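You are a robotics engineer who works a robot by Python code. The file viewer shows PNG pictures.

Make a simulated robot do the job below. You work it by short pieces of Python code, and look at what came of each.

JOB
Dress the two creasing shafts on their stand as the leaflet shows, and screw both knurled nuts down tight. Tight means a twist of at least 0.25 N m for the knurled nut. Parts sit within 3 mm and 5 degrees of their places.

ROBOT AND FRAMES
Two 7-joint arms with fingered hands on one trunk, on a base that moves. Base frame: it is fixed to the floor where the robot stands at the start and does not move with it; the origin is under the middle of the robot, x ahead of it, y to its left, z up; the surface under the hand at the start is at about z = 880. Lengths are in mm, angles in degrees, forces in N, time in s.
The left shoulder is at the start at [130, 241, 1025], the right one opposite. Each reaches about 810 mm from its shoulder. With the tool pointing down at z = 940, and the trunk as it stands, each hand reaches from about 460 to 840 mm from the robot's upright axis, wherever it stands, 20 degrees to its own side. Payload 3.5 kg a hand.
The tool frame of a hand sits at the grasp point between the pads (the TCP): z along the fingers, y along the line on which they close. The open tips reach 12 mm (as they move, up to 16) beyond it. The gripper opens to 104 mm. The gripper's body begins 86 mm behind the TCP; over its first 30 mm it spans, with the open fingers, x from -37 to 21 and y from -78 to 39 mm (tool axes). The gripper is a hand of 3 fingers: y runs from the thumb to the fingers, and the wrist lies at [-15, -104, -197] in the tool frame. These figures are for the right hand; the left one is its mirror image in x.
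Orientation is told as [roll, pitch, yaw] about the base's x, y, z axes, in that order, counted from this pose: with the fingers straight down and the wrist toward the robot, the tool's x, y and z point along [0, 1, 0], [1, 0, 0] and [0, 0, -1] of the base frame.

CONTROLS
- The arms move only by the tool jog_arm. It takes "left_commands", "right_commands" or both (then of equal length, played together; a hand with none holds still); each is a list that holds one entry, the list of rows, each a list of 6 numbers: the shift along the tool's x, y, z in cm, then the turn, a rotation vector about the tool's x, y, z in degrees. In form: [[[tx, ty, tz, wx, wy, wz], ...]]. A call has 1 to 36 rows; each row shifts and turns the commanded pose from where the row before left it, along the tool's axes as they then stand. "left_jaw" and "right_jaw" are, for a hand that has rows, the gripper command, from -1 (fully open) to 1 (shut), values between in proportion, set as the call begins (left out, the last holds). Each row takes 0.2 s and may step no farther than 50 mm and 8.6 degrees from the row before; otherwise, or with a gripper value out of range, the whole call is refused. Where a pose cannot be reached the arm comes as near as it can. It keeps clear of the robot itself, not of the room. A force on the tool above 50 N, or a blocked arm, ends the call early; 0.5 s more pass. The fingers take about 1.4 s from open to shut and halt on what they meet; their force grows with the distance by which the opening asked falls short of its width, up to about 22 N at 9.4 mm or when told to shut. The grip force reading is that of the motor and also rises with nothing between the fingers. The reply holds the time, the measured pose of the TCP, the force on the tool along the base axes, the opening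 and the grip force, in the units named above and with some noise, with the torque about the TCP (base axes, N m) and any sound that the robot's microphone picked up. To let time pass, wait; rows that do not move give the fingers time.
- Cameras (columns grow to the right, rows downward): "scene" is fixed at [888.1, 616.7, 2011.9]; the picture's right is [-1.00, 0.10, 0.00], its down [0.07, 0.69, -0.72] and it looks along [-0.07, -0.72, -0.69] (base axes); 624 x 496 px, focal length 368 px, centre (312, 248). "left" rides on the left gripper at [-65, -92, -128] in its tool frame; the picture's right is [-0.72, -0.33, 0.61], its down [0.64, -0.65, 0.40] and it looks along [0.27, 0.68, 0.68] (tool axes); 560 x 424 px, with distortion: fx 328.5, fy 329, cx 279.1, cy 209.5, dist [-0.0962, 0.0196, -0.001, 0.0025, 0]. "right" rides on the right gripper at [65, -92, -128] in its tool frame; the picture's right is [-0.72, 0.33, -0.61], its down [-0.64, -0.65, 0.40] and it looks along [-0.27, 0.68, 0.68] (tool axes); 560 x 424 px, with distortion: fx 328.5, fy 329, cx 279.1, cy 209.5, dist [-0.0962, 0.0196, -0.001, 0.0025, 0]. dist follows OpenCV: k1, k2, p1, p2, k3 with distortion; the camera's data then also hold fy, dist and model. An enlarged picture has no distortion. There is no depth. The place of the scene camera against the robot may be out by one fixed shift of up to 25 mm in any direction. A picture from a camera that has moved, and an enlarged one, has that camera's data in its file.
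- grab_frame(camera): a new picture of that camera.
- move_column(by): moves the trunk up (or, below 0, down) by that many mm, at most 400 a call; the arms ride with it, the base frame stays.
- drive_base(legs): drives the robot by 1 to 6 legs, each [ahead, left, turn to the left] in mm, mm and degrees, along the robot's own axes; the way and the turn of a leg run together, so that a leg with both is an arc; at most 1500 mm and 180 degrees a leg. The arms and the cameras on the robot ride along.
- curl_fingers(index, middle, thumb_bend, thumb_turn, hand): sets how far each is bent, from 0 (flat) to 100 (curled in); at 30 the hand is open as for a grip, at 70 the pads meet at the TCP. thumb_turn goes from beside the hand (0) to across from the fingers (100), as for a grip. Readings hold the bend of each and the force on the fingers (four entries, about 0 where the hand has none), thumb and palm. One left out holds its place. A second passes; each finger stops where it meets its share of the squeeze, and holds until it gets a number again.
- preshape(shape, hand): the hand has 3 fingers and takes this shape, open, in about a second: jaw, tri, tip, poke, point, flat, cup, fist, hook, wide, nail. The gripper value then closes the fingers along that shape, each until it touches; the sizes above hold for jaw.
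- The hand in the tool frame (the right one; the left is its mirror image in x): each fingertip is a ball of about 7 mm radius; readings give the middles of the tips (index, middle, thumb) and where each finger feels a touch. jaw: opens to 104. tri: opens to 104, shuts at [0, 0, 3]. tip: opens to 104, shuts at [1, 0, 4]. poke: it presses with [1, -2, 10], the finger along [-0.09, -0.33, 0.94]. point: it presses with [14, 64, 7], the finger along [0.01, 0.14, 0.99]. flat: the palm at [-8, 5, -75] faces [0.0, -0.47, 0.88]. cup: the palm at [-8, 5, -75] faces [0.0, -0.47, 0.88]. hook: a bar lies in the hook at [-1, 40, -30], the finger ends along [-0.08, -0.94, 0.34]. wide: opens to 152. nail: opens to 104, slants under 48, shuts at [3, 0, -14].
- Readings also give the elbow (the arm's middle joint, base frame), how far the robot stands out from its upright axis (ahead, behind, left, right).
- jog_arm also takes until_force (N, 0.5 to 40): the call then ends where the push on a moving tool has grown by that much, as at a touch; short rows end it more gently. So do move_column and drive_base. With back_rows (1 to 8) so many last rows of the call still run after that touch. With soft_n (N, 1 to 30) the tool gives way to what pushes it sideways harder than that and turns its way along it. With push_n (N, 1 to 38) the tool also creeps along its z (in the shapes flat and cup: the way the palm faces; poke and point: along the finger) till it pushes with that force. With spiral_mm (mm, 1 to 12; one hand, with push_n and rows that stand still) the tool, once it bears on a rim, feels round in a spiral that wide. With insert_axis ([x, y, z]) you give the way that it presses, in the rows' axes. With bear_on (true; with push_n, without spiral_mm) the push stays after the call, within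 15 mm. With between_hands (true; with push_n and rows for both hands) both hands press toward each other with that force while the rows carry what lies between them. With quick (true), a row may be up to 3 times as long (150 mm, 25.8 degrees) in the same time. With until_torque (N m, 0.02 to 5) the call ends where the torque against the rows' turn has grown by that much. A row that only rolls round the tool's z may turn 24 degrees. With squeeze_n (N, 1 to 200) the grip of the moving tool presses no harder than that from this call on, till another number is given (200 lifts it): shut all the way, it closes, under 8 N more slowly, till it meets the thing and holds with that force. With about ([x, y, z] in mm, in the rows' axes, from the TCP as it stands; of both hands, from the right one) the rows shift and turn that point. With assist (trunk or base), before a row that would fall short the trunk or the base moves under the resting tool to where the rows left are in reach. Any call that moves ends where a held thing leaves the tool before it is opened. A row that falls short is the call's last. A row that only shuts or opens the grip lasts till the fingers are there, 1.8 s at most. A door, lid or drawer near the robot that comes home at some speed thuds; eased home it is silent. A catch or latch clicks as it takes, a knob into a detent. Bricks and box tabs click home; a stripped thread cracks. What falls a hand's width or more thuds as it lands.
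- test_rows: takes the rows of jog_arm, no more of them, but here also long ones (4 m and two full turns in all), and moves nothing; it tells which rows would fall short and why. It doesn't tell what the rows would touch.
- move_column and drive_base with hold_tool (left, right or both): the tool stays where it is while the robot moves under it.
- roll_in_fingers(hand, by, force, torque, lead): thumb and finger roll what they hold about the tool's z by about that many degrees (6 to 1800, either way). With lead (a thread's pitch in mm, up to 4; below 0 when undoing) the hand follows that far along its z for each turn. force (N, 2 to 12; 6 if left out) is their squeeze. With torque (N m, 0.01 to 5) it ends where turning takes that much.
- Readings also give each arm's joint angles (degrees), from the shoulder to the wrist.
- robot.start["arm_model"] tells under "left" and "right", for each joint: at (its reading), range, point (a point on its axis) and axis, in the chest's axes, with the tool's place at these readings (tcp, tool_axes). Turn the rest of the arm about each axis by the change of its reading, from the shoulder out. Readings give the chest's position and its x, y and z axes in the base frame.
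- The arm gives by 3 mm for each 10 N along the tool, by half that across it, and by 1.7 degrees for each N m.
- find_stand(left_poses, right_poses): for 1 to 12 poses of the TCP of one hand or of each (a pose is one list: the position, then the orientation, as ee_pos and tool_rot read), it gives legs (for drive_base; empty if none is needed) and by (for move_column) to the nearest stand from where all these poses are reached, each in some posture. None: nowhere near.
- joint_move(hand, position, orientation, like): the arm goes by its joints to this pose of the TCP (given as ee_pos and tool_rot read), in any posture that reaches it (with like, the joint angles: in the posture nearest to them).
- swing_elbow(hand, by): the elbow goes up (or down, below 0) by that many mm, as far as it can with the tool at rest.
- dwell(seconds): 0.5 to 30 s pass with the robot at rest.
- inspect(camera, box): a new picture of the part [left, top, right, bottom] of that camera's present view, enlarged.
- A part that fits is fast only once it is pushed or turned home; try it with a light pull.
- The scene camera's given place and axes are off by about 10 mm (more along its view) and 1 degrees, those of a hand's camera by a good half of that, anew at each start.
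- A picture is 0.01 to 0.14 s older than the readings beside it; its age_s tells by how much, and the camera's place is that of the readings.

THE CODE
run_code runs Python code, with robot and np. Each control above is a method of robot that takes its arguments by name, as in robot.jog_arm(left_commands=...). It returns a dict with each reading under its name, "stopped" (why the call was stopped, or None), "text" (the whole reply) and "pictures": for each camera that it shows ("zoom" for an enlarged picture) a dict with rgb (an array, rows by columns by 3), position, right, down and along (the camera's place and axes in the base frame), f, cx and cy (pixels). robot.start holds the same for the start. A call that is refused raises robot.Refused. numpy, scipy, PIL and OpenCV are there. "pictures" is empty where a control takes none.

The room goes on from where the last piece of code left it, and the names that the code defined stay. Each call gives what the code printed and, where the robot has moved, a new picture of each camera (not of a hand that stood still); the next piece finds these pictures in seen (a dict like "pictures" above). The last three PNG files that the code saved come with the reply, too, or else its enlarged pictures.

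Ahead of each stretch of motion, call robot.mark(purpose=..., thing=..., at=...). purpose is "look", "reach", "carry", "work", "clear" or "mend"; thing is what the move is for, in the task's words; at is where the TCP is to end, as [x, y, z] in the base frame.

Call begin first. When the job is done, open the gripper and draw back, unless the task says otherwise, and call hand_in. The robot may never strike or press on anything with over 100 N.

Request:
begin()

```text
The code runs in /workdir/runs/start0.
time_s: 0.0
left_ee_pos: [517.1, 234.2, 1285.5]
left_tool_rot: [-0.1, -0.1, 0.0]
left_ft_force: [-0.3, -0.2, -0.5]
left_wrist_torque: [-0.01, -0.03, -0.01]
left_width: 103.3
left_finger_force: 0.1
left_shape: jaw
left_bend: [30.0, 30.0, 30.0, 97.0]
left_finger forces: [0.0, 0.0, 0.0, 0.0, 0.1, 0.0]
left_fingertips: [[-5.9, 57.8, 3.4], [11.0, 59.9, 3.7], [0.0, -59.9, 1.7]]
left_joint angles: [159.4, 27.0, -74.8, 56.4, 89.0, -115.2, 31.0]
left_elbow: [297.2, 355.2, 1249.7]
right_ee_pos: [531.4, -195.6, 1248.5]
right_tool_rot: [0.0, 0.0, 0.1]
right_ft_force: [0.5, -1.0, 0.3]
right_wrist_torque: [-0.01, 0.03, -0.01]
right_width: 103.6
right_finger_force: 0.1
right_shape: jaw
right_bend: [30.0, 30.0, 30.0, 97.0]
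right_finger forces: [0.0, 0.0, 0.0, 0.1, 0.0, 0.1]
right_fingertips: [[6.3, 57.8, 2.7], [-10.4, 58.4, 4.4], [-0.8, -59.2, 2.2]]
right_joint angles: [151.2, 26.3, -67.7, 66.2, 84.8, -115.2, 39.9]
right_elbow: [329.8, -347.6, 1224.7]
trunk travel left (down, up): [-125.0, 629.0]
robot x, y, heading: [-1.1, -1.6, -0.1]
stands out: [609.0, 240.0, 424.0, 426.0]
chest position: [111.5, -0.0, 1030.9]
chest axes: [[0.9513, 0.0, -0.3083], [0.0, 1.0, 0.0], [0.3083, 0.0, 0.9513]]
at 0 s; pictures: scene, right, left
```

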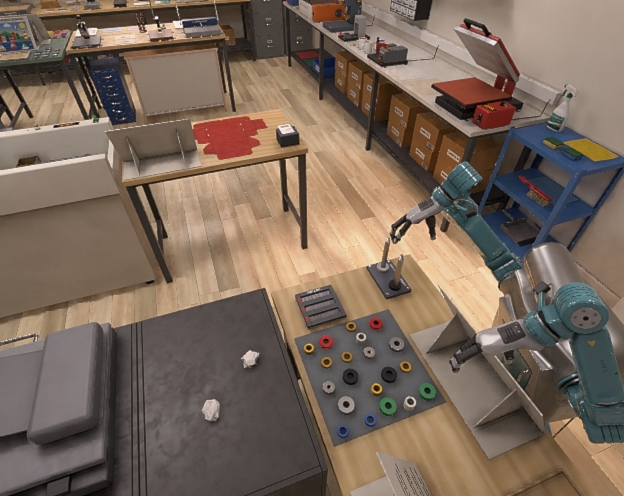

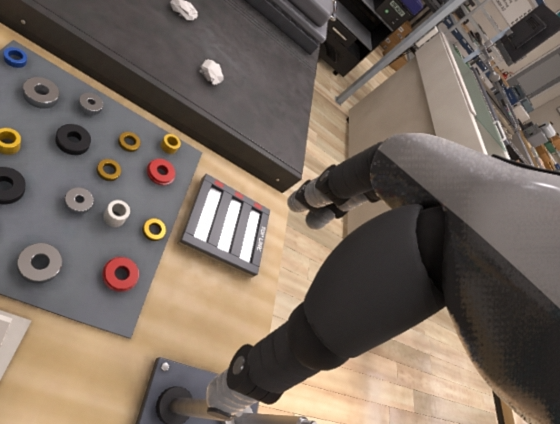

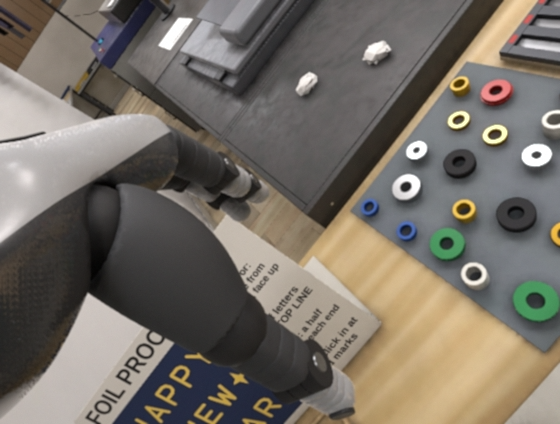

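```python
from PIL import Image
import os
def save(rgb,name,scale=1):
    im=Image.fromarray(np.asarray(rgb).astype(np.uint8))
    if scale!=1: im=im.resize((int(im.width*scale),int(im.height*scale)),Image.LANCZOS)
    im.save(name)
print(robot.start.keys())
for k,v in robot.start['pictures'].items():
    print(k,{a:b for a,b in v.items() if a!='rgb'})
print(robot.start['arm_model'])
r=robot.inspect(camera='scene',box=[270,240,560,496])
print(r['text'])
print({a:b for a,b in r['pictures']['zoom'].items() if a!='rgb'}, r['pictures']['zoom']['rgb'].shape)
r=robot.inspect(camera='scene',box=[340,420,460,496])
r=robot.inspect(camera='left',box=[60,200,400,424])
```

```text
dict_keys(['stopped', 'text', 'time_s', 'left_ee_pos', 'left_tool_rot', 'left_ft_force', 'left_wrist_torque', 'left_width', 'left_finger_force', 'left_shape', 'left_bend', 'left_finger forces', 'left_fingertips', 'left_joint angles', 'left_elbow', 'right_ee_pos', 'right_tool_rot', 'right_ft_force', 'right_wrist_torque', 'right_width', 'right_finger_force', 'right_shape', 'right_bend', 'right_finger forces', 'right_fingertips', 'right_joint angles', 'right_elbow', 'trunk travel left (down, up)', 'robot x, y, heading', 'stands out', 'chest position', 'chest axes', 'pictures', 'arm_model'])
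scene {'position': array([ 888.1,  616.7, 2011.9]), 'right': array([-0.9953,  0.0973,  0.    ]), 'down': array([ 0.0672,  0.6871, -0.7234]), 'along': array([-0.0704, -0.72  , -0.6904]), 'f': 367.6, 'cx': 312.0, 'cy': 248.0, 'age_s': 0.077}
right {'position': array([ 439.7, -128.6, 1377.1]), 'right': array([ 0.3265, -0.7185,  0.6142]), 'down': array([-0.6529, -0.6412, -0.4031]), 'along': array([ 0.6835, -0.2694, -0.6785]), 'f': 328.5, 'cx': 279.1, 'cy': 209.5, 'fy': 329.0, 'dist': array([-0.0962,  0.0196, -0.001 ,  0.0025,  0.    ]), 'model': 'radial', 'age_s': 0.026}
left {'position': array([ 424.4,  167.7, 1414.3]), 'right': array([-0.3279, -0.7188, -0.6131]), 'down': array([-0.6517,  0.6419, -0.404 ]), 'along': array([ 0.684 ,  0.2671, -0.6789]), 'f': 328.5, 'cx': 279.1, 'cy': 209.5, 'fy': 329.0, 'dist': array([-0.0962,  0.0196, -0.001 ,  0.0025,  0.    ]), 'model': 'radial', 'age_s': 0.023}
{'left': {'at': [159.4, 27.02, -74.84, 56.44, 89.03, -115.17, 30.95], 'range': [[-66.0, 170.0], [-23.0, 147.0], [-147.0, 147.0], [2.0, 144.0], [-164.0, 164.0], [-115.0, 115.0], [-172.0, 172.0]], 'point': [[20.0, 173.5, 0.0], [20.0, 240.5, 0.0], [48.4, 281.6, 75.5], [111.9, 352.8, 265.9], [129.6, 335.9, 356.3], [148.1, 247.8, 522.8], [193.1, 247.8, 491.2]], 'axis': [[0.0, -1.0, 0.0], [-0.9361, 0.0, 0.3518], [-0.3134, -0.4543, -0.8339], [0.9453, -0.2329, -0.2284], [-0.0978, 0.4654, -0.8797], [-0.2952, -0.8577, -0.4209], [-0.8186, -0.0001, 0.5744]], 'slides': [False, False, False, False, False, False, False], 'tcp': [308.2, 232.7, 367.4], 'tool_axes': [[-0.0003, 1.0, -0.0001], [0.9514, 0.0003, 0.308], [0.308, -0.0001, -0.9514]]}, 'right': {'at': [151.19, 26.27, -67.72, 66.16, 84.84, -115.17, 39.86], 'range': [[-66.0, 170.0], [-23.0, 147.0], [-147.0, 147.0], [2.0, 144.0], [-164.0, 164.0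], [-115.0, 115.0], [-172.0, 172.0]], 'point': [[20.0, -173.5, 0.0], [20.0, -240.5, 0.0], [59.1, -280.6, 71.1], [146.5, -350.1, 252.5], [164.0, -319.7, 339.3], [173.7, -209.9, 493.2], [218.7, -209.9, 461.6]], 'axis': [[0.0, -1.0, 0.0], [0.8762, 0.0, -0.482], [0.4322, -0.4425, 0.7857], [-0.8916, -0.34, 0.299], [0.0513, 0.5802, 0.8128], [0.3678, -0.7677, 0.5247], [0.8185, -0.0005, -0.5745]], 'slides': [False, False, False, False, False, False, False], 'tcp': [333.8, -194.9, 337.7], 'tool_axes': [[0.0005, 1.0, -0.0002], [0.9514, -0.0004, 0.308], [0.308, -0.0003, -0.9514]]}}
1.94 times; it has an f, cx and cy of its own
{'position': array([ 888.1,  616.7, 2011.9]), 'right': array([-0.9953,  0.0973,  0.    ]), 'down': array([ 0.0672,  0.6871, -0.7234]), 'along': array([-0.0704, -0.72  , -0.6904]), 'f': 712.2, 'cx': 112.4, 'cy': 15.5, 'age_s': 0.077} (496, 624, 3)
at 0 s; pictures: 002_zoom.png, 003_zoom.png, 004_zoom.png
```

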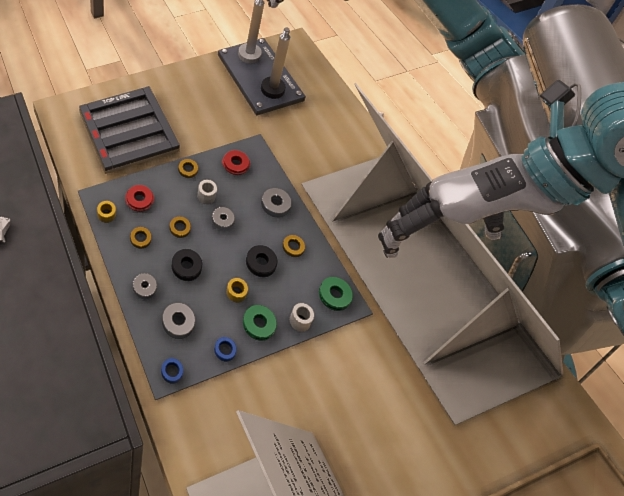

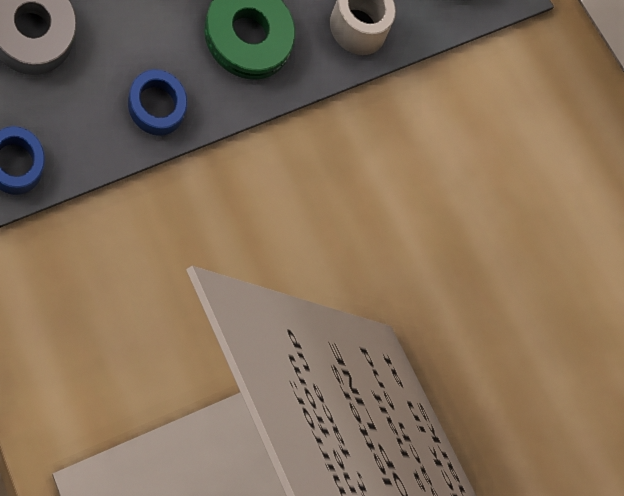

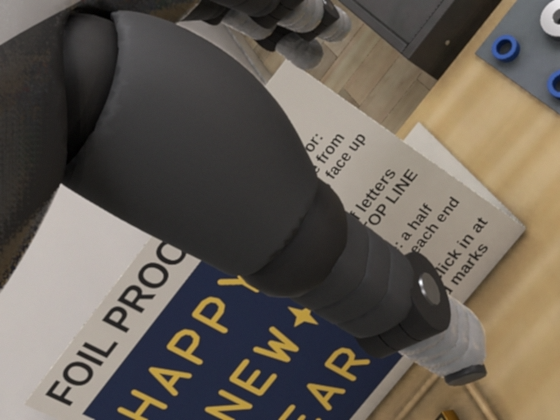

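```python
r=robot.inspect(camera='scene',box=[350,220,450,310])
r=robot.inspect(camera='scene',box=[400,270,570,470])
r=robot.inspect(camera='scene',box=[90,100,320,200])
```

```text
at 0 s; pictures: 005_zoom.png, 006_zoom.png, 007_zoom.png
```

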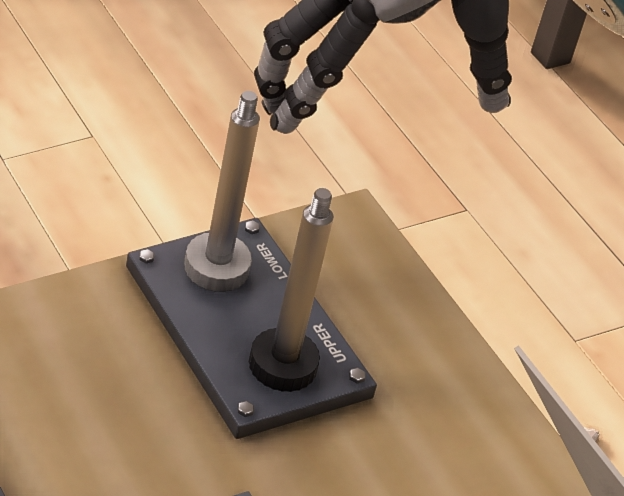

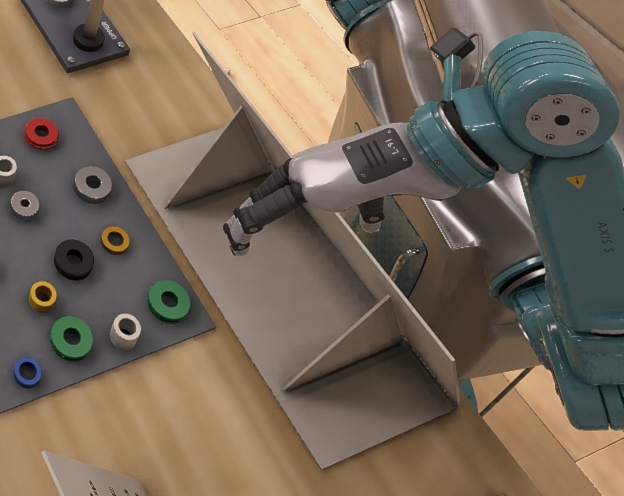

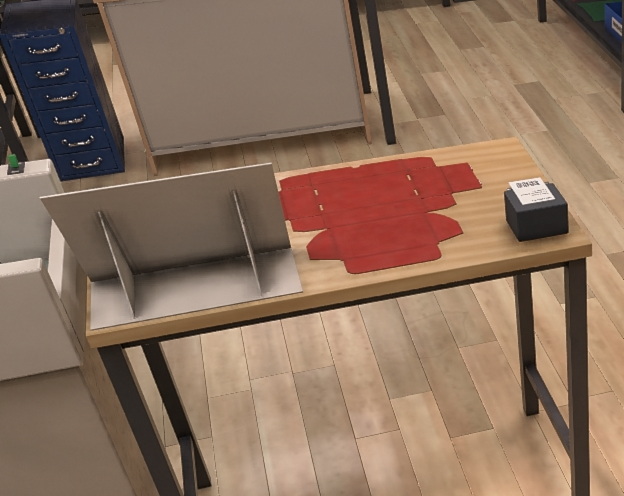

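```python
r=robot.inspect(camera='scene',box=[290,300,450,450])
r=robot.inspect(camera='right',box=[0,40,280,350])
r=robot.inspect(camera='left',box=[330,50,560,350])
```

```text
at 0 s; pictures: 008_zoom.png, 009_zoom.png, 010_zoom.png
```

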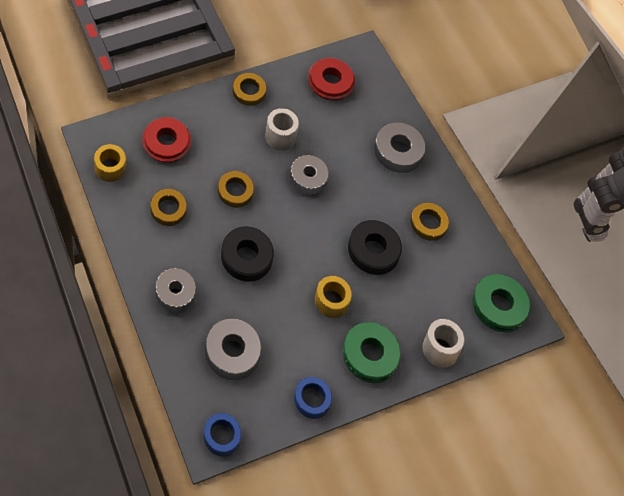

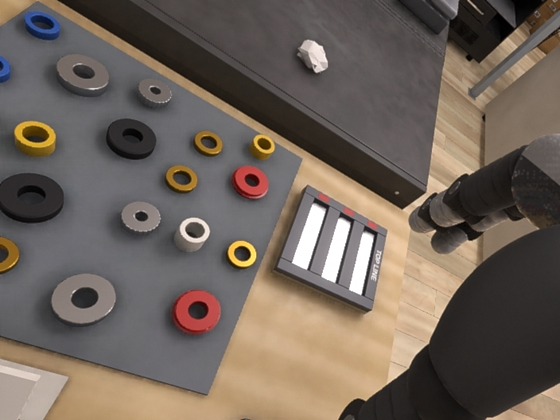

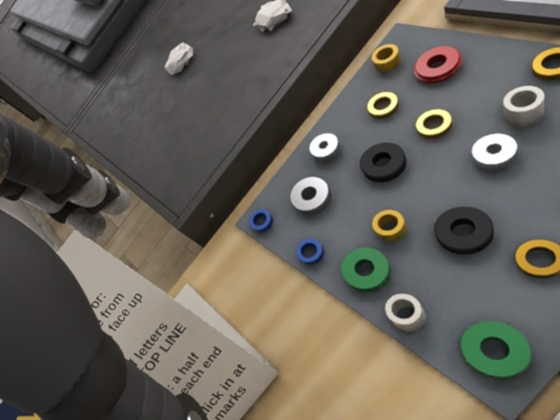

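```python
import cv2
from scipy.spatial.transform import Rotation as Rot
np.set_printoptions(precision=1,suppress=True,linewidth=150)
def ray(cam,u,v):
    if 'dist' in cam and cam.get('dist') is not None:
        K=np.array([[cam['f'],0,cam['cx']],[0,cam.get('fy',cam['f']),cam['cy']],[0,0,1.]])
        p=cv2.undistortPoints(np.array([[[u,v]]],float),K,np.array(cam['dist'],float))[0,0]
        x,y=p
    else:
        x=(u-cam['cx'])/cam['f']; y=(v-cam['cy'])/cam['f']
    d=np.array(cam['along'])+x*np.array(cam['right'])+y*np.array(cam['down'])
    return np.array(cam['position'],float),d/np.linalg.norm(d)
def onz(cam,u,v,z):
    o,d=ray(cam,u,v); return o+d*(z-o[2])/d[2]
def proj(cam,P):
    P=np.atleast_2d(P).astype(float)-np.array(cam['position'])
    c=np.stack([P@np.array(cam['right']),P@np.array(cam['down']),P@np.array(cam['along'])],1)
    x=c[:,0]/c[:,2]; y=c[:,1]/c[:,2]
    if cam.get('dist') is not None:
        k1,k2,p1,p2,k3=cam['dist']; r2=x*x+y*y; s=1+k1*r2+k2*r2*r2+k3*r2**3
        x,y=x*s+2*p1*x*y+p2*(r2+2*x*x), y*s+p1*(r2+2*y*y)+2*p2*x*y
    return np.stack([cam['f']*x+cam['cx'],cam.get('fy',cam['f'])*y+cam['cy']],1)
def tri(obs):
    A=np.zeros((3,3));b=np.zeros(3)
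    for cam,u,v in obs:
        o,d=ray(cam,u,v); M=np.eye(3)-np.outer(d,d); A+=M;b+=M@o
    P=np.linalg.solve(A,b)
    res=[np.linalg.norm(np.cross(P-ray(c,u,v)[0],ray(c,u,v)[1])) for c,u,v in obs]
    return P,np.array(res)
S0=robot.start['pictures']
zc=robot.inspect(camera='scene',box=[400,270,570,470])['pictures']['zoom']
zs=robot.inspect(camera='scene',box=[350,220,450,310])['pictures']['zoom']
zm=robot.inspect(camera='scene',box=[290,300,450,450])['pictures']['zoom']
for n,(u,v) in dict(base_far_r=(125,161),base_far_l=(322,467),base_near_l=(457,405),gus1=(167,208),gus2=(285,391)).items():
    print(n,onz(zc,u,v,880))
for z in (1000,1050,1100,1150):
    print(z,onz(zc,194,33,z),onz(zc,455,362,z))
for n,(u,v) in dict(c1=(127,255),c2=(238,430),c3=(376,385),low=(218,258),up=(284,355),tabcorner=(367,189)).items():
    print(n,onz(zs,u,v,890))
for z in (1000,1020,1040,1060): print(z,onz(zs,247,97,z),onz(zs,322,194,z))
for n,(u,v) in dict(m1=(62,128),m2=(374,31),m3=(564,338),m4=(194,483)).items():
    print(n,onz(zm,u,v,880))
print(tri([(zm,62,128),(S0['right'],201,152),(S0['left'],467,62)]))
print(tri([(zm,194,483),(S0['right'],12,41),(S0['left'],351,210)]))
print(tri([(zm,374,31),(S0['right'],131,337)]))
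print(tri([(zm,564,338),(S0['left'],547,349)]))
```

```text
base_far_r [469.3 -81.8 880. ]
base_far_l [364.1 329.7 880. ]
base_near_l [176.6 281.7 880. ]
gus1 [433.3  -2.6 880. ]
gus2 [371.5 246.7 880. ]
1000 [ 350.8 -209.9 1000. ] [ 229.8  274.8 1000. ]
1050 [ 377.4 -169.1 1050. ] [ 262.3  291.7 1050. ]
1100 [ 403.9 -128.2 1100. ] [ 294.9  308.6 1100. ]
1150 [ 430.5  -87.4 1150. ] [ 327.4  325.5 1150. ]
c1 [ 556.9 -420.4  890. ]
c2 [ 513.8 -246.2  890. ]
c3 [ 405.4 -276.7  890. ]
low [ 488.6 -410.5  890. ]
up [ 463.7 -310.7  890. ]
tabcorner [ 354.  -472.5  890. ]
1000 [ 467.2 -469.7 1000. ] [ 439.6 -363.9 1000. ]
1020 [ 475.5 -448.2 1020. ] [ 448.5 -344.5 1020. ]
1040 [ 483.9 -426.8 1040. ] [ 457.3 -325.1 1040. ]
1060 [ 492.2 -405.3 1060. ] [ 466.2 -305.7 1060. ]
m1 [ 880.1 -106.5  880. ]
m2 [ 515.5 -199.6  880. ]
m3 [426.2 165.4 880. ]
m4 [788.9 256.3 880. ]
(array([ 888.1, -107. ,  903. ]), array([15.1, 11.8,  7.7]))
(array([805.6, 242.2, 887.3]), array([22.6, 13.6, 12.2]))
(array([ 536.4, -193.7,  910.9]), array([18.5, 18.5]))
(array([448.1, 159.1, 906.4]), array([20.1, 20.1]))
at 0 s; pictures: 011_zoom.png, 012_zoom.png, 013_zoom.png
```

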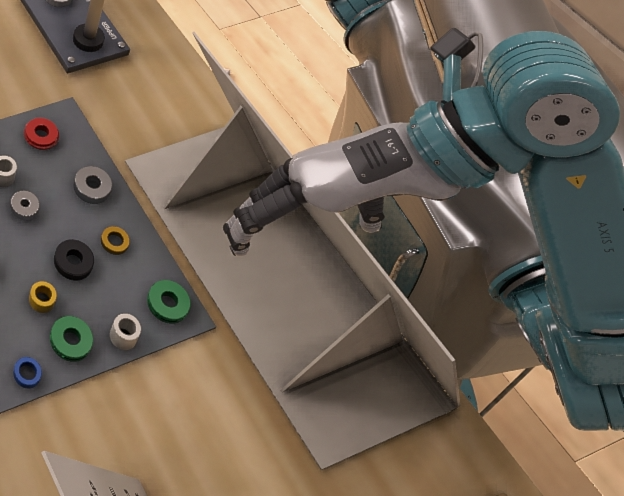

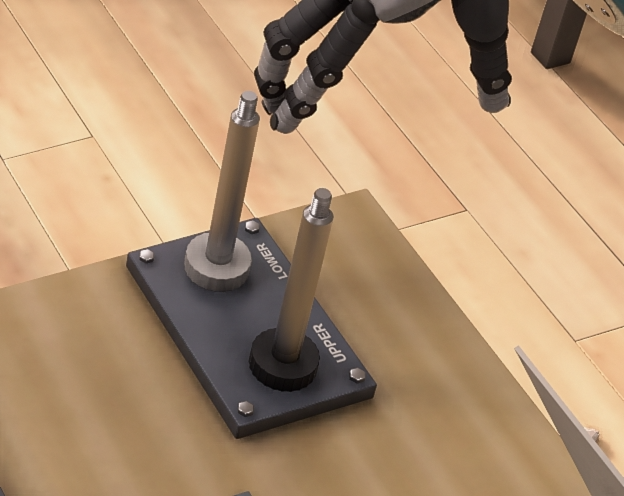

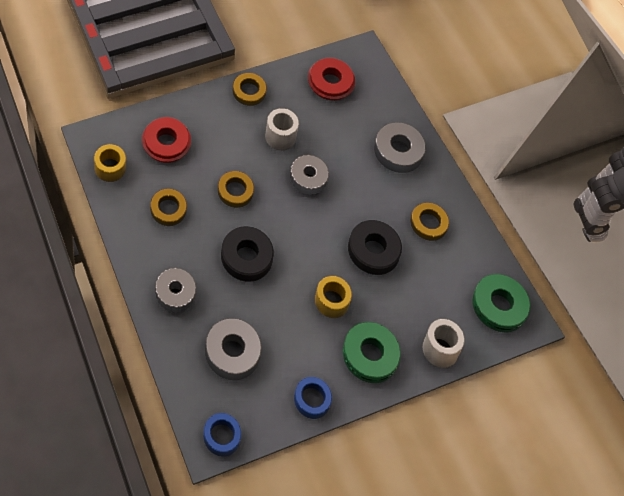

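```python
from scipy.optimize import least_squares
AM=robot.start['arm_model']
R0=np.array([[0,1,0],[1,0,0],[0,0,-1.]]).T
def rpy2R(rpy): return Rot.from_euler('xyz',rpy,degrees=True).as_matrix()@R0
def R2rpy(R): return Rot.from_matrix(R@R0.T).as_euler('xyz',degrees=True)
def fk(hand,q,cp,cA):
    m=AM[hand]; R=np.eye(3); t=np.zeros(3); pts=[]; axs=[]
    for i in range(7):
        p=np.array(m['point'][i]); a=np.array(m['axis'][i]); a=a/np.linalg.norm(a)
        pts.append(R@p+t); axs.append(R@a)
        Ri=Rot.from_rotvec(a*np.radians(q[i]-m['at'][i])).as_matrix()
        t=R@(p-Ri@p)+t; R=R@Ri
    tcp=R@np.array(m['tcp'])+t; T=R@np.array(m['tool_axes']).T
    C=np.array(cA).T
    return C@tcp+cp, C@T, np.array(pts)@C.T+cp
st=robot.start
for h in ('left','right'):
    p,T,pts=fk(h,st[h+'_joint angles'],np.array(st['chest position']),st['chest axes'])
    print(p,st[h+'_ee_pos'],R2rpy(T)); print(pts)
def ik(hand,p,R,cp,cA,q0,w=0.002):
    lo,hi=np.array(AM[hand]['range']).T
    def f(q):
        P,T,_=fk(hand,q,cp,cA)
        return np.r_[P-p,Rot.from_matrix(T@R.T).as_rotvec()*200,(q-q0)*w]
    s=least_squares(f,np.clip(q0,lo+.5,hi-.5),bounds=(lo,hi))
    return s.x,np.linalg.norm(s.fun[:6])
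def rows_to(p0,Rs,p1,R1,n=None,step=40,ang=7.5):
    p0=np.array(p0,float);p1=np.array(p1,float)
    rv=Rot.from_matrix(Rs.T@R1).as_rotvec()
    if n is None: n=int(max(1,np.ceil(np.linalg.norm(p1-p0)/step),np.ceil(np.degrees(np.linalg.norm(rv))/ang)))
    rows=[];R=Rs.copy()
    for i in range(n):
        rows.append(list(R.T@(p1-p0)/n/10)+list(np.degrees(rv)/n))
        R=R@Rot.from_rotvec(rv/n).as_matrix()
    return [[float(x) for x in r] for r in rows]
for h in ('left',):
  for p1,rpy in [([300,200,1290],[0,0,0]),([250,200,1290],[0,0,0]),([280,180,1290],[0,0,-45]),([300,150,1300],[0,0,-30]),([300,230,1300],[0,0,-60])]:
    rows=rows_to(st[h+'_ee_pos'],rpy2R(st[h+'_tool_rot']),p1,rpy2R(rpy))
    print(p1,rpy,robot.test_rows(**{h+'_commands':[rows]})['text'])
print(robot.find_stand(right_poses=[[464,-310,1060,0,0,0],[488,-410,920,0,0,0],[780,200,890,0,0,20],[520,130,890,0,0,20],[850,-80,890,0,0,0]])['text'])
```

```text
[ 517.9  232.7 1285.5] [517.1, 234.2, 1285.5] [-0.   0.   0.1]
[[ 130.5  173.5 1024.7]
 [ 130.5  240.5 1024.7]
 [ 180.8  281.6 1087.8]
 [ 299.9  352.7 1249.4]
 [ 344.6  335.8 1330. ]
 [ 413.5  247.8 1482.7]
 [ 446.6  247.8 1438.8]]
[ 533.  -195.2 1249.4] [531.4, -195.6, 1248.5] [-0.  -0.  -0.1]
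[[ 130.5 -173.5 1024.7]
 [ 130.5 -240.5 1024.7]
 [ 189.6 -280.6 1080.3]
 [ 328.6 -350.3 1225.9]
 [ 372.  -319.8 1303.1]
 [ 428.6 -210.  1446.6]
 [ 461.6 -210.1 1402.7]]
[300, 200, 1290] [0, 0, 0] left hand would fall short: row 3, 4, 5, 6 (row 3: joint 1, 6 at its end (1 is at the shoulder); short by 35.0 mm and 0.0 degrees; another posture of the arm reaches the last pose; with assist the robot looks for a place from which the rows are in reach)
left fingertips at the last pose, as now bent (base frame): [[358.0, 192.0, 1287.0], [359.0, 209.0, 1286.0], [241.0, 198.0, 1289.0]]
[250, 200, 1290] [0, 0, 0] left hand would fall short: row 2, 3, 4, 5, 6, 7 (row 2: joint 1, 6 at its end (1 is at the shoulder); short by 4.0 mm and 0.0 degrees; another posture of the arm reaches the last pose; with assist the robot looks for a place from which the rows are in reach)
left fingertips at the last pose, as now bent (base frame): [[308.0, 192.0, 1287.0], [309.0, 209.0, 1286.0], [191.0, 198.0, 1289.0]]
[280, 180, 1290] [0, 0, -45] every row is in reach
left fingertips at the last pose, as now bent (base frame): [[317.0, 133.0, 1287.0], [330.0, 145.0, 1286.0], [238.0, 220.0, 1288.0]]
[300, 150, 1300] [0, 0, -30] left hand would fall short: row 5, 6 (row 5: joint 1, 6 at its end (1 is at the shoulder); short by 42.0 mm and 5.0 degrees; another posture of the arm reaches the last pose; with assist the robot looks for a place from which the rows are in reach)
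left fingertips at the last pose, as now bent (base frame): [[348.0, 114.0, 1297.0], [357.0, 129.0, 1296.0], [249.0, 178.0, 1298.0]]
[300, 230, 1300] [0, 0, -60] left hand would fall short: row 9 (row 9: joint 1, 6 at its end (1 is at the shoulder); short by 25.0 mm and 7.0 degrees; another posture of the arm reaches the last pose; with assist the robot looks for a place from which the rows are in reach)
left fingertips at the last pose, as now bent (base frame): [[324.0, 175.0, 1297.0], [339.0, 183.0, 1296.0], [271.0, 280.0, 1298.0]]
legs: [[75.0, 0.0, 0.0], [0.0, 0.0, 60.0]]
by: 200.0
at 0 s; pictures: scene
```

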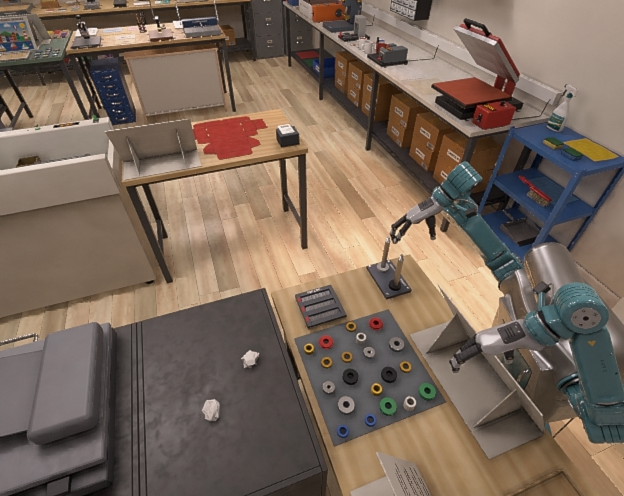

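```python
r=robot.inspect(camera='scene',box=[420,150,624,496])
LC=np.array([[295,309,1100],[404,-128,1100],[286,-155,885],[177,282,885.]])
Ln=np.cross(LC[1]-LC[0],LC[3]-LC[0]); Ln/=np.linalg.norm(Ln); Ln*=np.sign(Ln[2]); print(Ln*100)
CAMT={'left':dict(p=np.array([-65,-92,-128.]),right=np.array([-0.72,-0.33,0.61]),down=np.array([0.64,-0.65,0.40]),along=np.array([0.27,0.68,0.68])),
      'right':dict(p=np.array([65,-92,-128.]),right=np.array([-0.72,0.33,-0.61]),down=np.array([-0.64,-0.65,0.40]),along=np.array([-0.27,0.68,0.68]))}
for h in CAMT:
    R=rpy2R(st[h+'_tool_rot']); c=S0[h]
    CAMT[h]=dict(p=R.T@(c['position']-np.array(st[h+'_ee_pos'])),right=R.T@c['right'],down=R.T@c['down'],along=R.T@c['along'])
def camat(h,p,R):
    c=CAMT[h]; return dict(position=p+R@c['p'],right=R@c['right'],down=R@c['down'],along=R@c['along'],f=328.5,fy=329.,cx=279.1,cy=209.5,dist=np.array([-0.0962,0.0196,-0.001,0.0025,0]))
cp=np.array(st['chest position']);cA=st['chest axes']
from scipy.optimize import minimize
for h in ('left','right'):
    q0=np.array(st[h+'_joint angles']); lo,hi=np.array(AM[h]['range']).T
    def cost(q,v=False):
        p,R,pts=fk(h,q,cp,cA); c=camat(h,p,R); uv=proj(c,LC)
        u=uv[:,0] if h=='left' else 560-uv[:,0]
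        dep=(LC-c['position'])@c['along']
        d=c['position']-LC.mean(0); cosv=d@Ln/np.linalg.norm(d)
        pen=np.sum(np.maximum(0,290-u)**2+np.maximum(0,u-550)**2+np.maximum(0,10-uv[:,1])**2+np.maximum(0,uv[:,1]-400)**2)+np.sum(np.maximum(0,100-dep)**2)
        pen+=(max(0,0.6-cosv)*500)**2+max(0,1200-p[2])**2
        if v: print(h,q,p,R2rpy(R),c['position'],cosv,uv.ravel(),pen)
        return pen*0.3+np.sum((q-q0)**2)*0.1+np.sum((p-st[h+'_ee_pos'])**2)*0.002
    rng=np.random.default_rng(0); sols=[]
    for k in range(8):
        s=minimize(cost,np.clip(q0+rng.normal(0,25,7),lo+3,hi-3),bounds=list(zip(lo+3,hi-3)),method='L-BFGS-B'); sols.append((s.fun,s.x))
    sols.sort(key=lambda a:a[0])
    for f,x in sols[:3]: print(f); cost(x,True)
```

```text
[-84.6 -21.1  49.1]
632.8597067819157
left [ 167.    54.1  -65.   101.1  135.1 -112.    30.9] [ 285.6  230.6 1222.6] [  3.3   2.1 -43.8] [ 171.1  238.  1350.8] 0.5913602093784525 [349.1 405.6 341.6   9.5 478.7  73.  551.2 400.4] 52.42794608023668
632.8597068267628
left [ 167.    54.1  -65.   101.1  135.1 -112.    30.9] [ 285.6  230.6 1222.6] [  3.3   2.1 -43.8] [ 171.1  238.  1350.8] 0.5913604377525287 [349.1 405.6 341.6   9.5 478.7  73.  551.2 400.4] 52.42941173273907
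2471.809431926526
left [ 130.7   81.5   -7.4  115.4  141.1 -112.    42.2] [ 201.6  313.4 1179.8] [ -7.  -22.6 -33.8] [  59.1  348.  1269.8] 0.6080222162790025 [282.7 307.3 404.5  67.4 528.7 147.7 512.4 446. ] 2573.850138052952
252.65882278069398
right [ 154.3   22.8  -51.9   75.5  118.5 -112.    26.5] [ 358.6  -92.3 1279.6] [ 0.8  1.4 55. ] [ 254.3 -127.1 1411.3] 0.5972393420543427 [119.9   9.4 209.3 360.7  50.8 400.8   8.9  99.8] 4.077908301238118
252.65882279474152
right [ 154.3   22.8  -51.9   75.5  118.5 -112.    26.5] [ 358.6  -92.3 1279.6] [ 0.8  1.4 55. ] [ 254.3 -127.1 1411.3] 0.5972392591043624 [119.9   9.4 209.3 360.7  50.8 400.8   8.9  99.8] 4.078445230881112
252.65882285400443
right [ 154.3   22.8  -51.9   75.5  118.5 -112.    26.5] [ 358.6  -92.3 1279.6] [ 0.8  1.4 55. ] [ 254.3 -127.1 1411.3] 0.5972400227323102 [119.9   9.4 209.3 360.7  50.8 400.8   8.9  99.8] 4.077647364329582
at 0 s; pictures: 021_zoom.png
```

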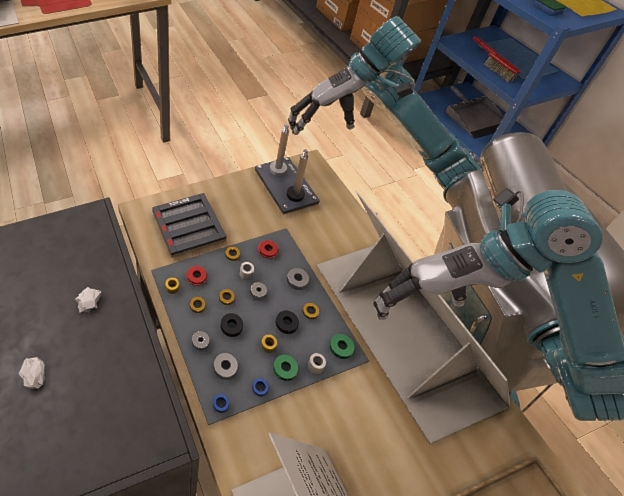

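```python
state=dict(st)
def upd(r):
    global state
    state.update({k:v for k,v in r.items() if k not in('pictures',)})
    return r
def pose(h): return np.array(state[h+'_ee_pos'],float), rpy2R(state[h+'_tool_rot'])
def brief(r,h='right'):
    print('t',r.get('time_s'),'stopped',r['stopped'],'| pos',r[h+'_ee_pos'],'rot',r[h+'_tool_rot'],'F',r[h+'_ft_force'],'T',r[h+'_wrist_torque'],'w',r[h+'_width'],'grip',r[h+'_finger_force'])
p0,Rr=pose('right')
rows=rows_to(p0,Rr,[350,-95,1280],rpy2R([0,0,54]),step=35,ang=6.8)
t=robot.test_rows(right_commands=[rows]);print(t['text'])
if 'every row' in t['text']:
    robot.mark(purpose='look',thing='leaflet',at=[350,-95,1280])
    r=upd(robot.jog_arm(right_commands=[rows]));print(r['text'])
    z=robot.inspect(camera='right',box=[0,0,280,212])
    z=robot.inspect(camera='right',box=[0,200,280,412])
```

```text
every row is in reach
right fingertips at the last pose, as now bent (base frame): [[381.0, -44.0, 1277.0], [395.0, -53.0, 1276.0], [316.0, -142.0, 1279.0]]
time_s: 2.1
left_ee_pos: [517.0, 234.3, 1285.5]
left_tool_rot: [-0.1, -0.1, 0.0]
left_ft_force: [-1.2, -0.2, 0.4]
left_wrist_torque: [-0.01, 0.0, 0.01]
left_width: 103.3
left_finger_force: 0.1
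left_shape: jaw
left_bend: [30.0, 30.0, 30.0, 97.0]
left_finger forces: [0.1, 0.0, 0.0, 0.1, 0.0, 0.0]
left_fingertips: [[-5.9, 57.8, 3.4], [11.0, 59.9, 3.7], [0.0, -59.9, 1.7]]
left_joint angles: [159.3, 27.1, -74.8, 56.5, 89.0, -115.2, 31.0]
left_elbow: [297.2, 355.2, 1249.7]
right_ee_pos: [351.5, -95.2, 1279.3]
right_tool_rot: [0.0, 0.3, 53.8]
right_ft_force: [0.1, -0.3, 0.7]
right_wrist_torque: [0.01, 0.0, 0.01]
right_width: 103.6
right_finger_force: 0.0
right_shape: jaw
right_bend: [30.0, 30.0, 30.0, 97.0]
right_finger forces: [0.0, 0.1, 0.0, 0.0, 0.0, 0.0]
right_fingertips: [[6.3, 57.8, 2.7], [-10.4, 58.4, 4.4], [-0.8, -59.2, 2.2]]
right_joint angles: [154.2, 23.6, -50.4, 78.0, 117.7, -112.2, 28.9]
right_elbow: [313.5, -340.4, 1245.4]
right joints allow a turn about the tool's z of: [40.0, -60.0]
trunk travel left (down, up): [-125.0, 629.0]
robot x, y, heading: [-1.1, -1.6, -0.1]
stands out: [593.0, 240.0, 424.0, 419.0]
chest position: [111.3, -0.0, 1031.2]
chest axes: [[0.9514, 0.0, -0.3079], [0.0, 1.0, 0.0], [0.3079, 0.0, 0.9514]]
at 2 s; pictures: scene, right, 024_zoom.png, 025_zoom.png
```

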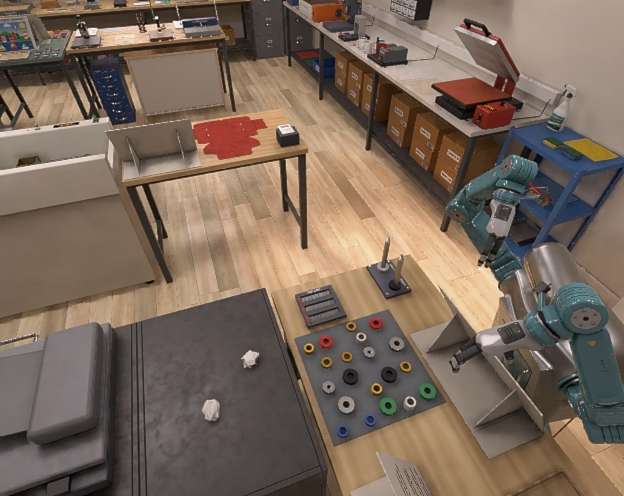

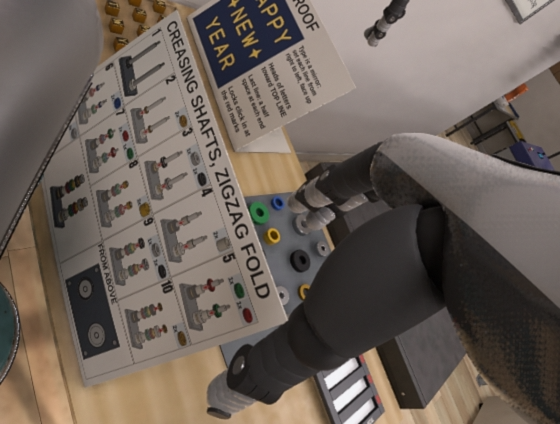

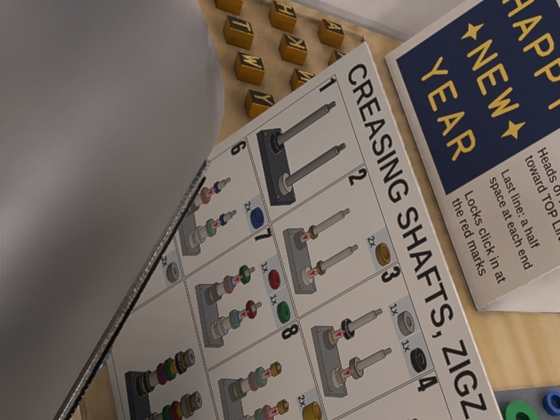

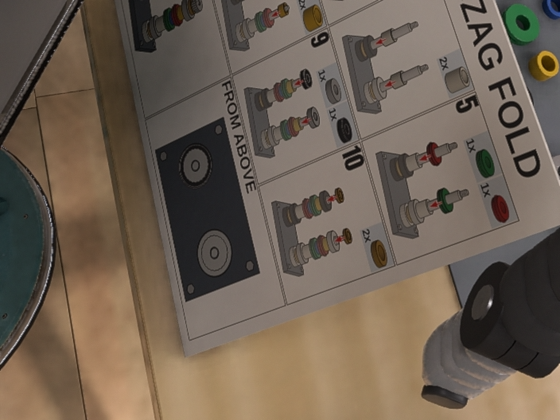

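```python
V1=dict(seen)
camL=seen['right']
def mosaic(camera,Pgrid,boxes):
    H,W,_=Pgrid.shape; out=np.zeros((H,W,3),np.uint8); best=np.full((H,W),-1e9)
    for b in boxes:
        z=robot.inspect(camera=camera,box=[int(x) for x in b])['pictures']['zoom']
        uv=proj(z,Pgrid.reshape(-1,3)).reshape(H,W,2).astype(np.float32)
        h,w,_=z['rgb'].shape
        m=np.minimum(np.minimum(uv[...,0],w-1-uv[...,0]),np.minimum(uv[...,1],h-1-uv[...,1]))
        im=cv2.remap(np.asarray(z['rgb']),uv[...,0],uv[...,1],cv2.INTER_CUBIC)
        k=(m>best)&(m>=0); out[k]=im[k]; best[k]=m[k]
    return out
# corners in right picture: TL, TR, BR known
TL=(178,11);TR=(287,320);BR=(85,386)
print(tri([(camL,*TL),(zc,455,362)]),tri([(camL,*TR),(zc,194,33)]),onz(camL,*BR,890))
ptl=tri([(camL,*TL),(zc,455,362)])[0]
ptl=onz(camL,*TL,1100);ptr=onz(camL,*TR,1100);pbr=onz(camL,*BR,893)
print(ptl,ptr,pbr,np.linalg.norm(ptr-ptl),np.linalg.norm(pbr-ptr),(ptr-ptl)@(pbr-ptr))
W,H=2400,1350
a,b=np.meshgrid(np.linspace(0,1,W),np.linspace(0,1,H))
G=ptl+a[...,None]*(ptr-ptl)+b[...,None]*(pbr-ptr)
boxes=[[x,y,x+93,y+70] for x in (25,90,150,205) for y in range(0,340,55)]
M=mosaic('right',G,boxes)
save(M,'leaf_all.png',0.6)
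save(M[150:950,:1250],'leaf_l.png')
save(M[150:950,1150:],'leaf_r.png')
```

```text
(array([ 349.1,  316.7, 1146.5]), array([22.9, 22.9])) (array([ 441.2,  -95.3, 1160.8]), array([15.5, 15.5])) [ 324.9 -142.6  890. ]
[ 385.1  367.5 1100. ] [ 505.6 -100.9 1100. ] [ 324.4 -142.5  893. ] 483.65718682970163 278.21252478163154 -2345.6634561217993
at 2 s; pictures: leaf_all.png, leaf_l.png, leaf_r.png
```

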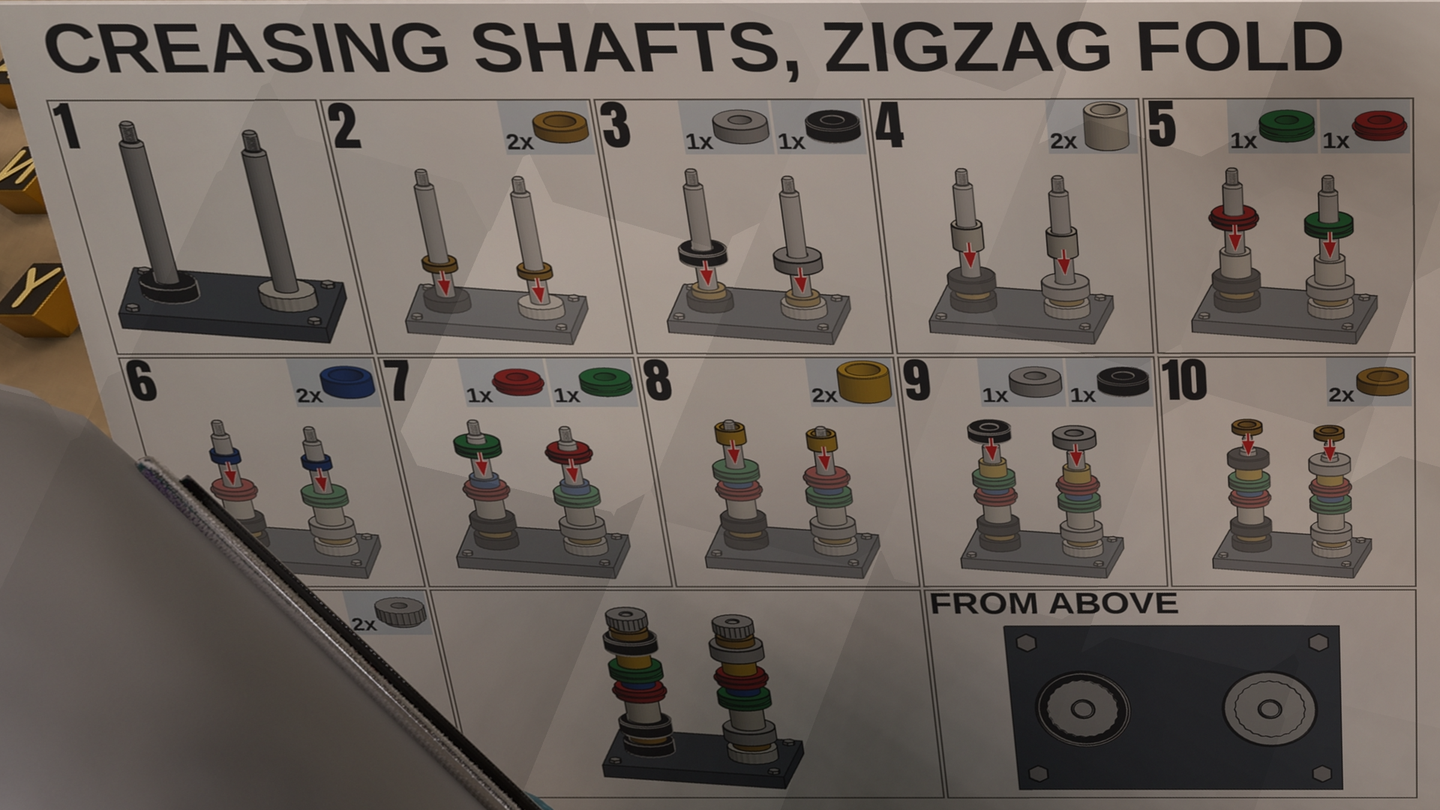

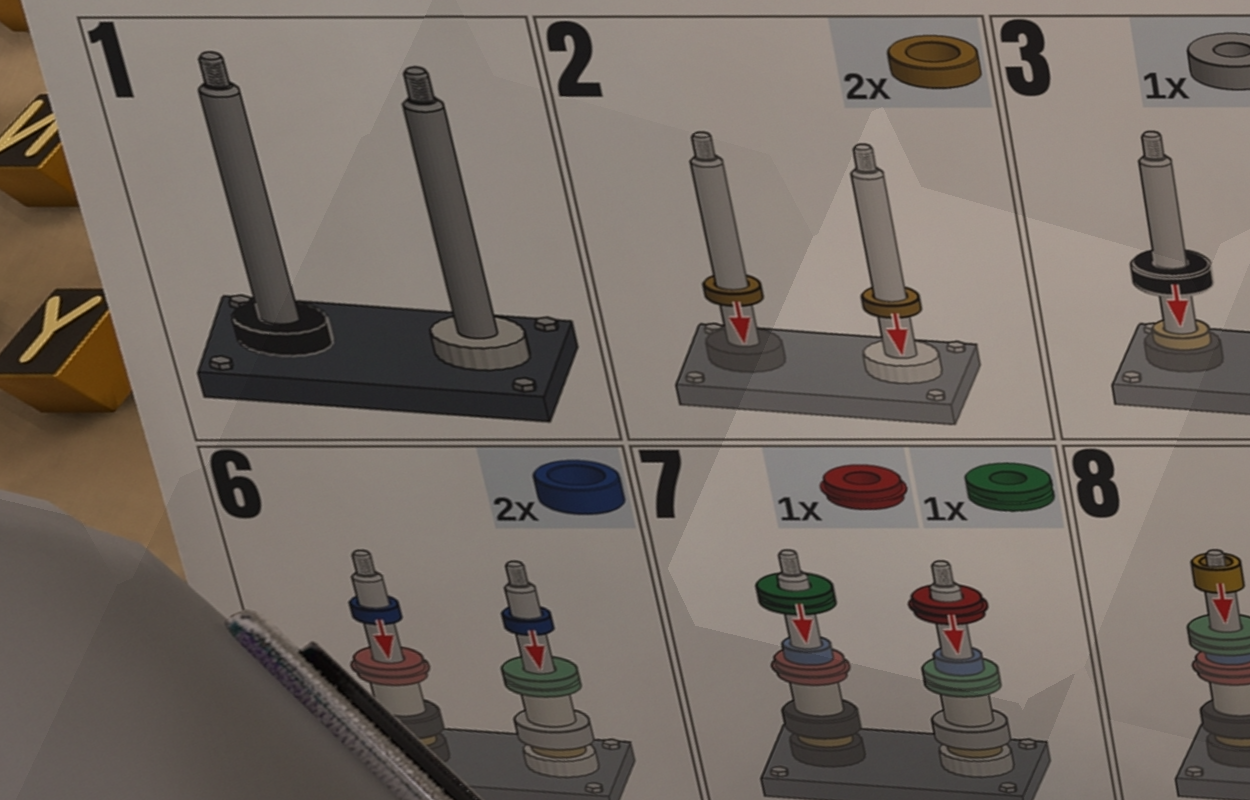

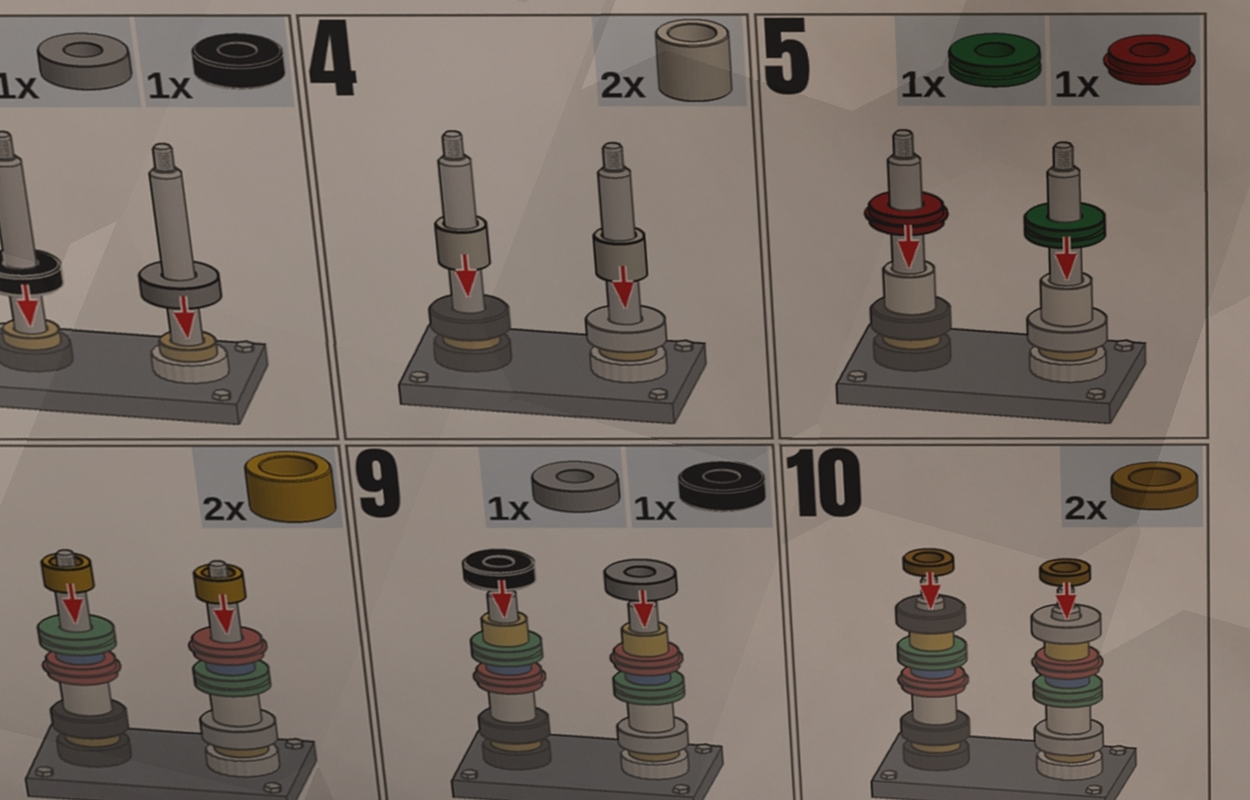

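```python
save(M[980:1350,900:1450],'leaf_f.png',2.2)
import glob
print(sorted(glob.glob('*'))[:60])
im=Image.open('009_zoom.png'); print(im.info)
im=Image.open('010_zoom.png'); print(im.info)
z=robot.inspect(camera='scene',box=[355,228,425,303])['pictures']['zoom']; zs2=z
save(z['rgb'],'shafts.png',2)
```

```text
['leaf_all.png', 'leaf_f.png', 'leaf_l.png', 'leaf_r.png', 'now.json', 'pics', 'printed.txt']
Traceback (most recent call last):
  File "code9", line 5, in <module>
    im=Image.open('009_zoom.png'); print(im.info)
FileNotFoundError: [Errno 2] No such file or directory: '009_zoom.png'
at 2 s; pictures: leaf_f.png
```

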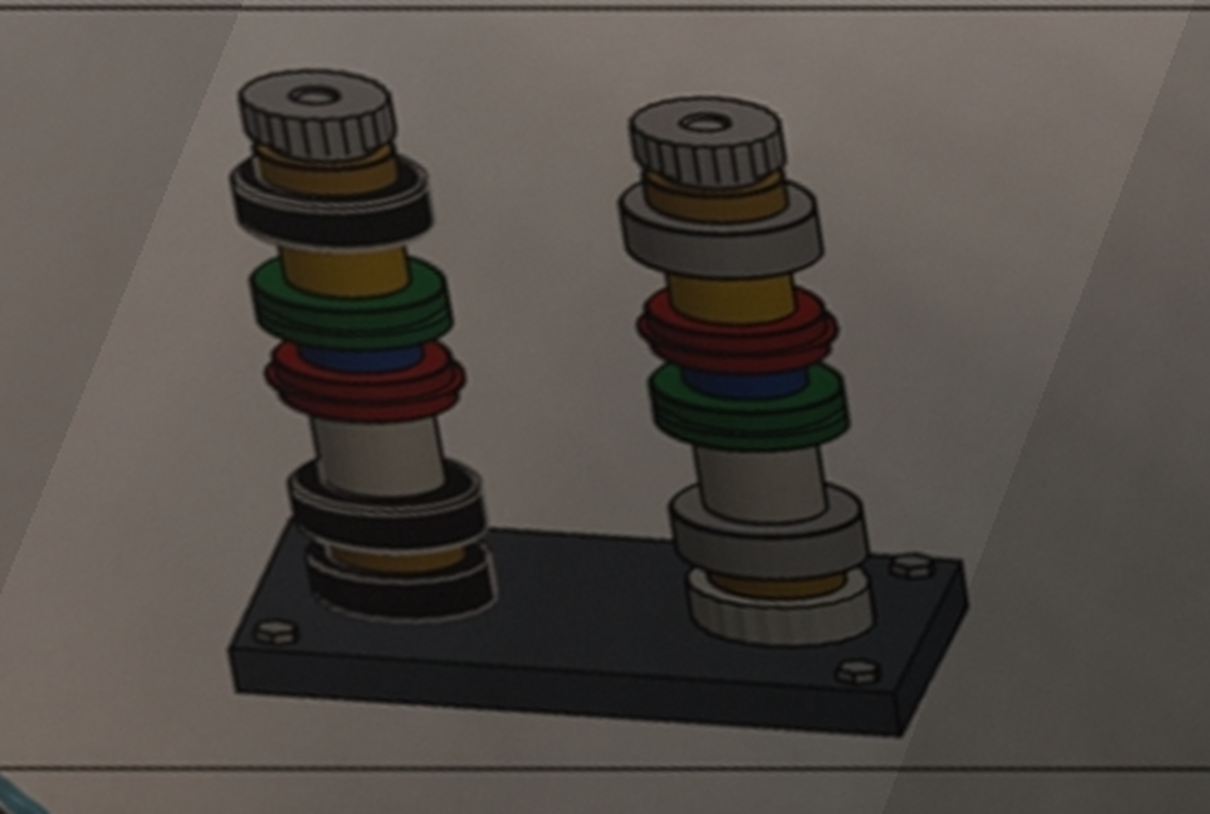

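```python
print(sorted(glob.glob('pics/*'))[:15])
im=Image.open('pics/009_zoom.png'); print(im.info)
im=Image.open('pics/010_zoom.png'); print(im.info)
z=robot.inspect(camera='scene',box=[355,228,425,303])['pictures']['zoom']; zs2=z
save(z['rgb'],'shafts.png',2)
z=robot.inspect(camera='right',box=[235,185,345,305])['pictures']['zoom']; zr1=z
save(z['rgb'],'r1.png',1)
```

```text
['pics/000_left.json', 'pics/000_left.png', 'pics/000_right.json', 'pics/000_right.png', 'pics/000_scene.json', 'pics/000_scene.png', 'pics/001_left.json', 'pics/001_left.png', 'pics/001_right.json', 'pics/001_right.png', 'pics/001_scene.json', 'pics/001_scene.png', 'pics/002_zoom.json', 'pics/002_zoom.png', 'pics/003_zoom.json']
{}
{}
at 2 s; pictures: shafts.png, r1.png
```

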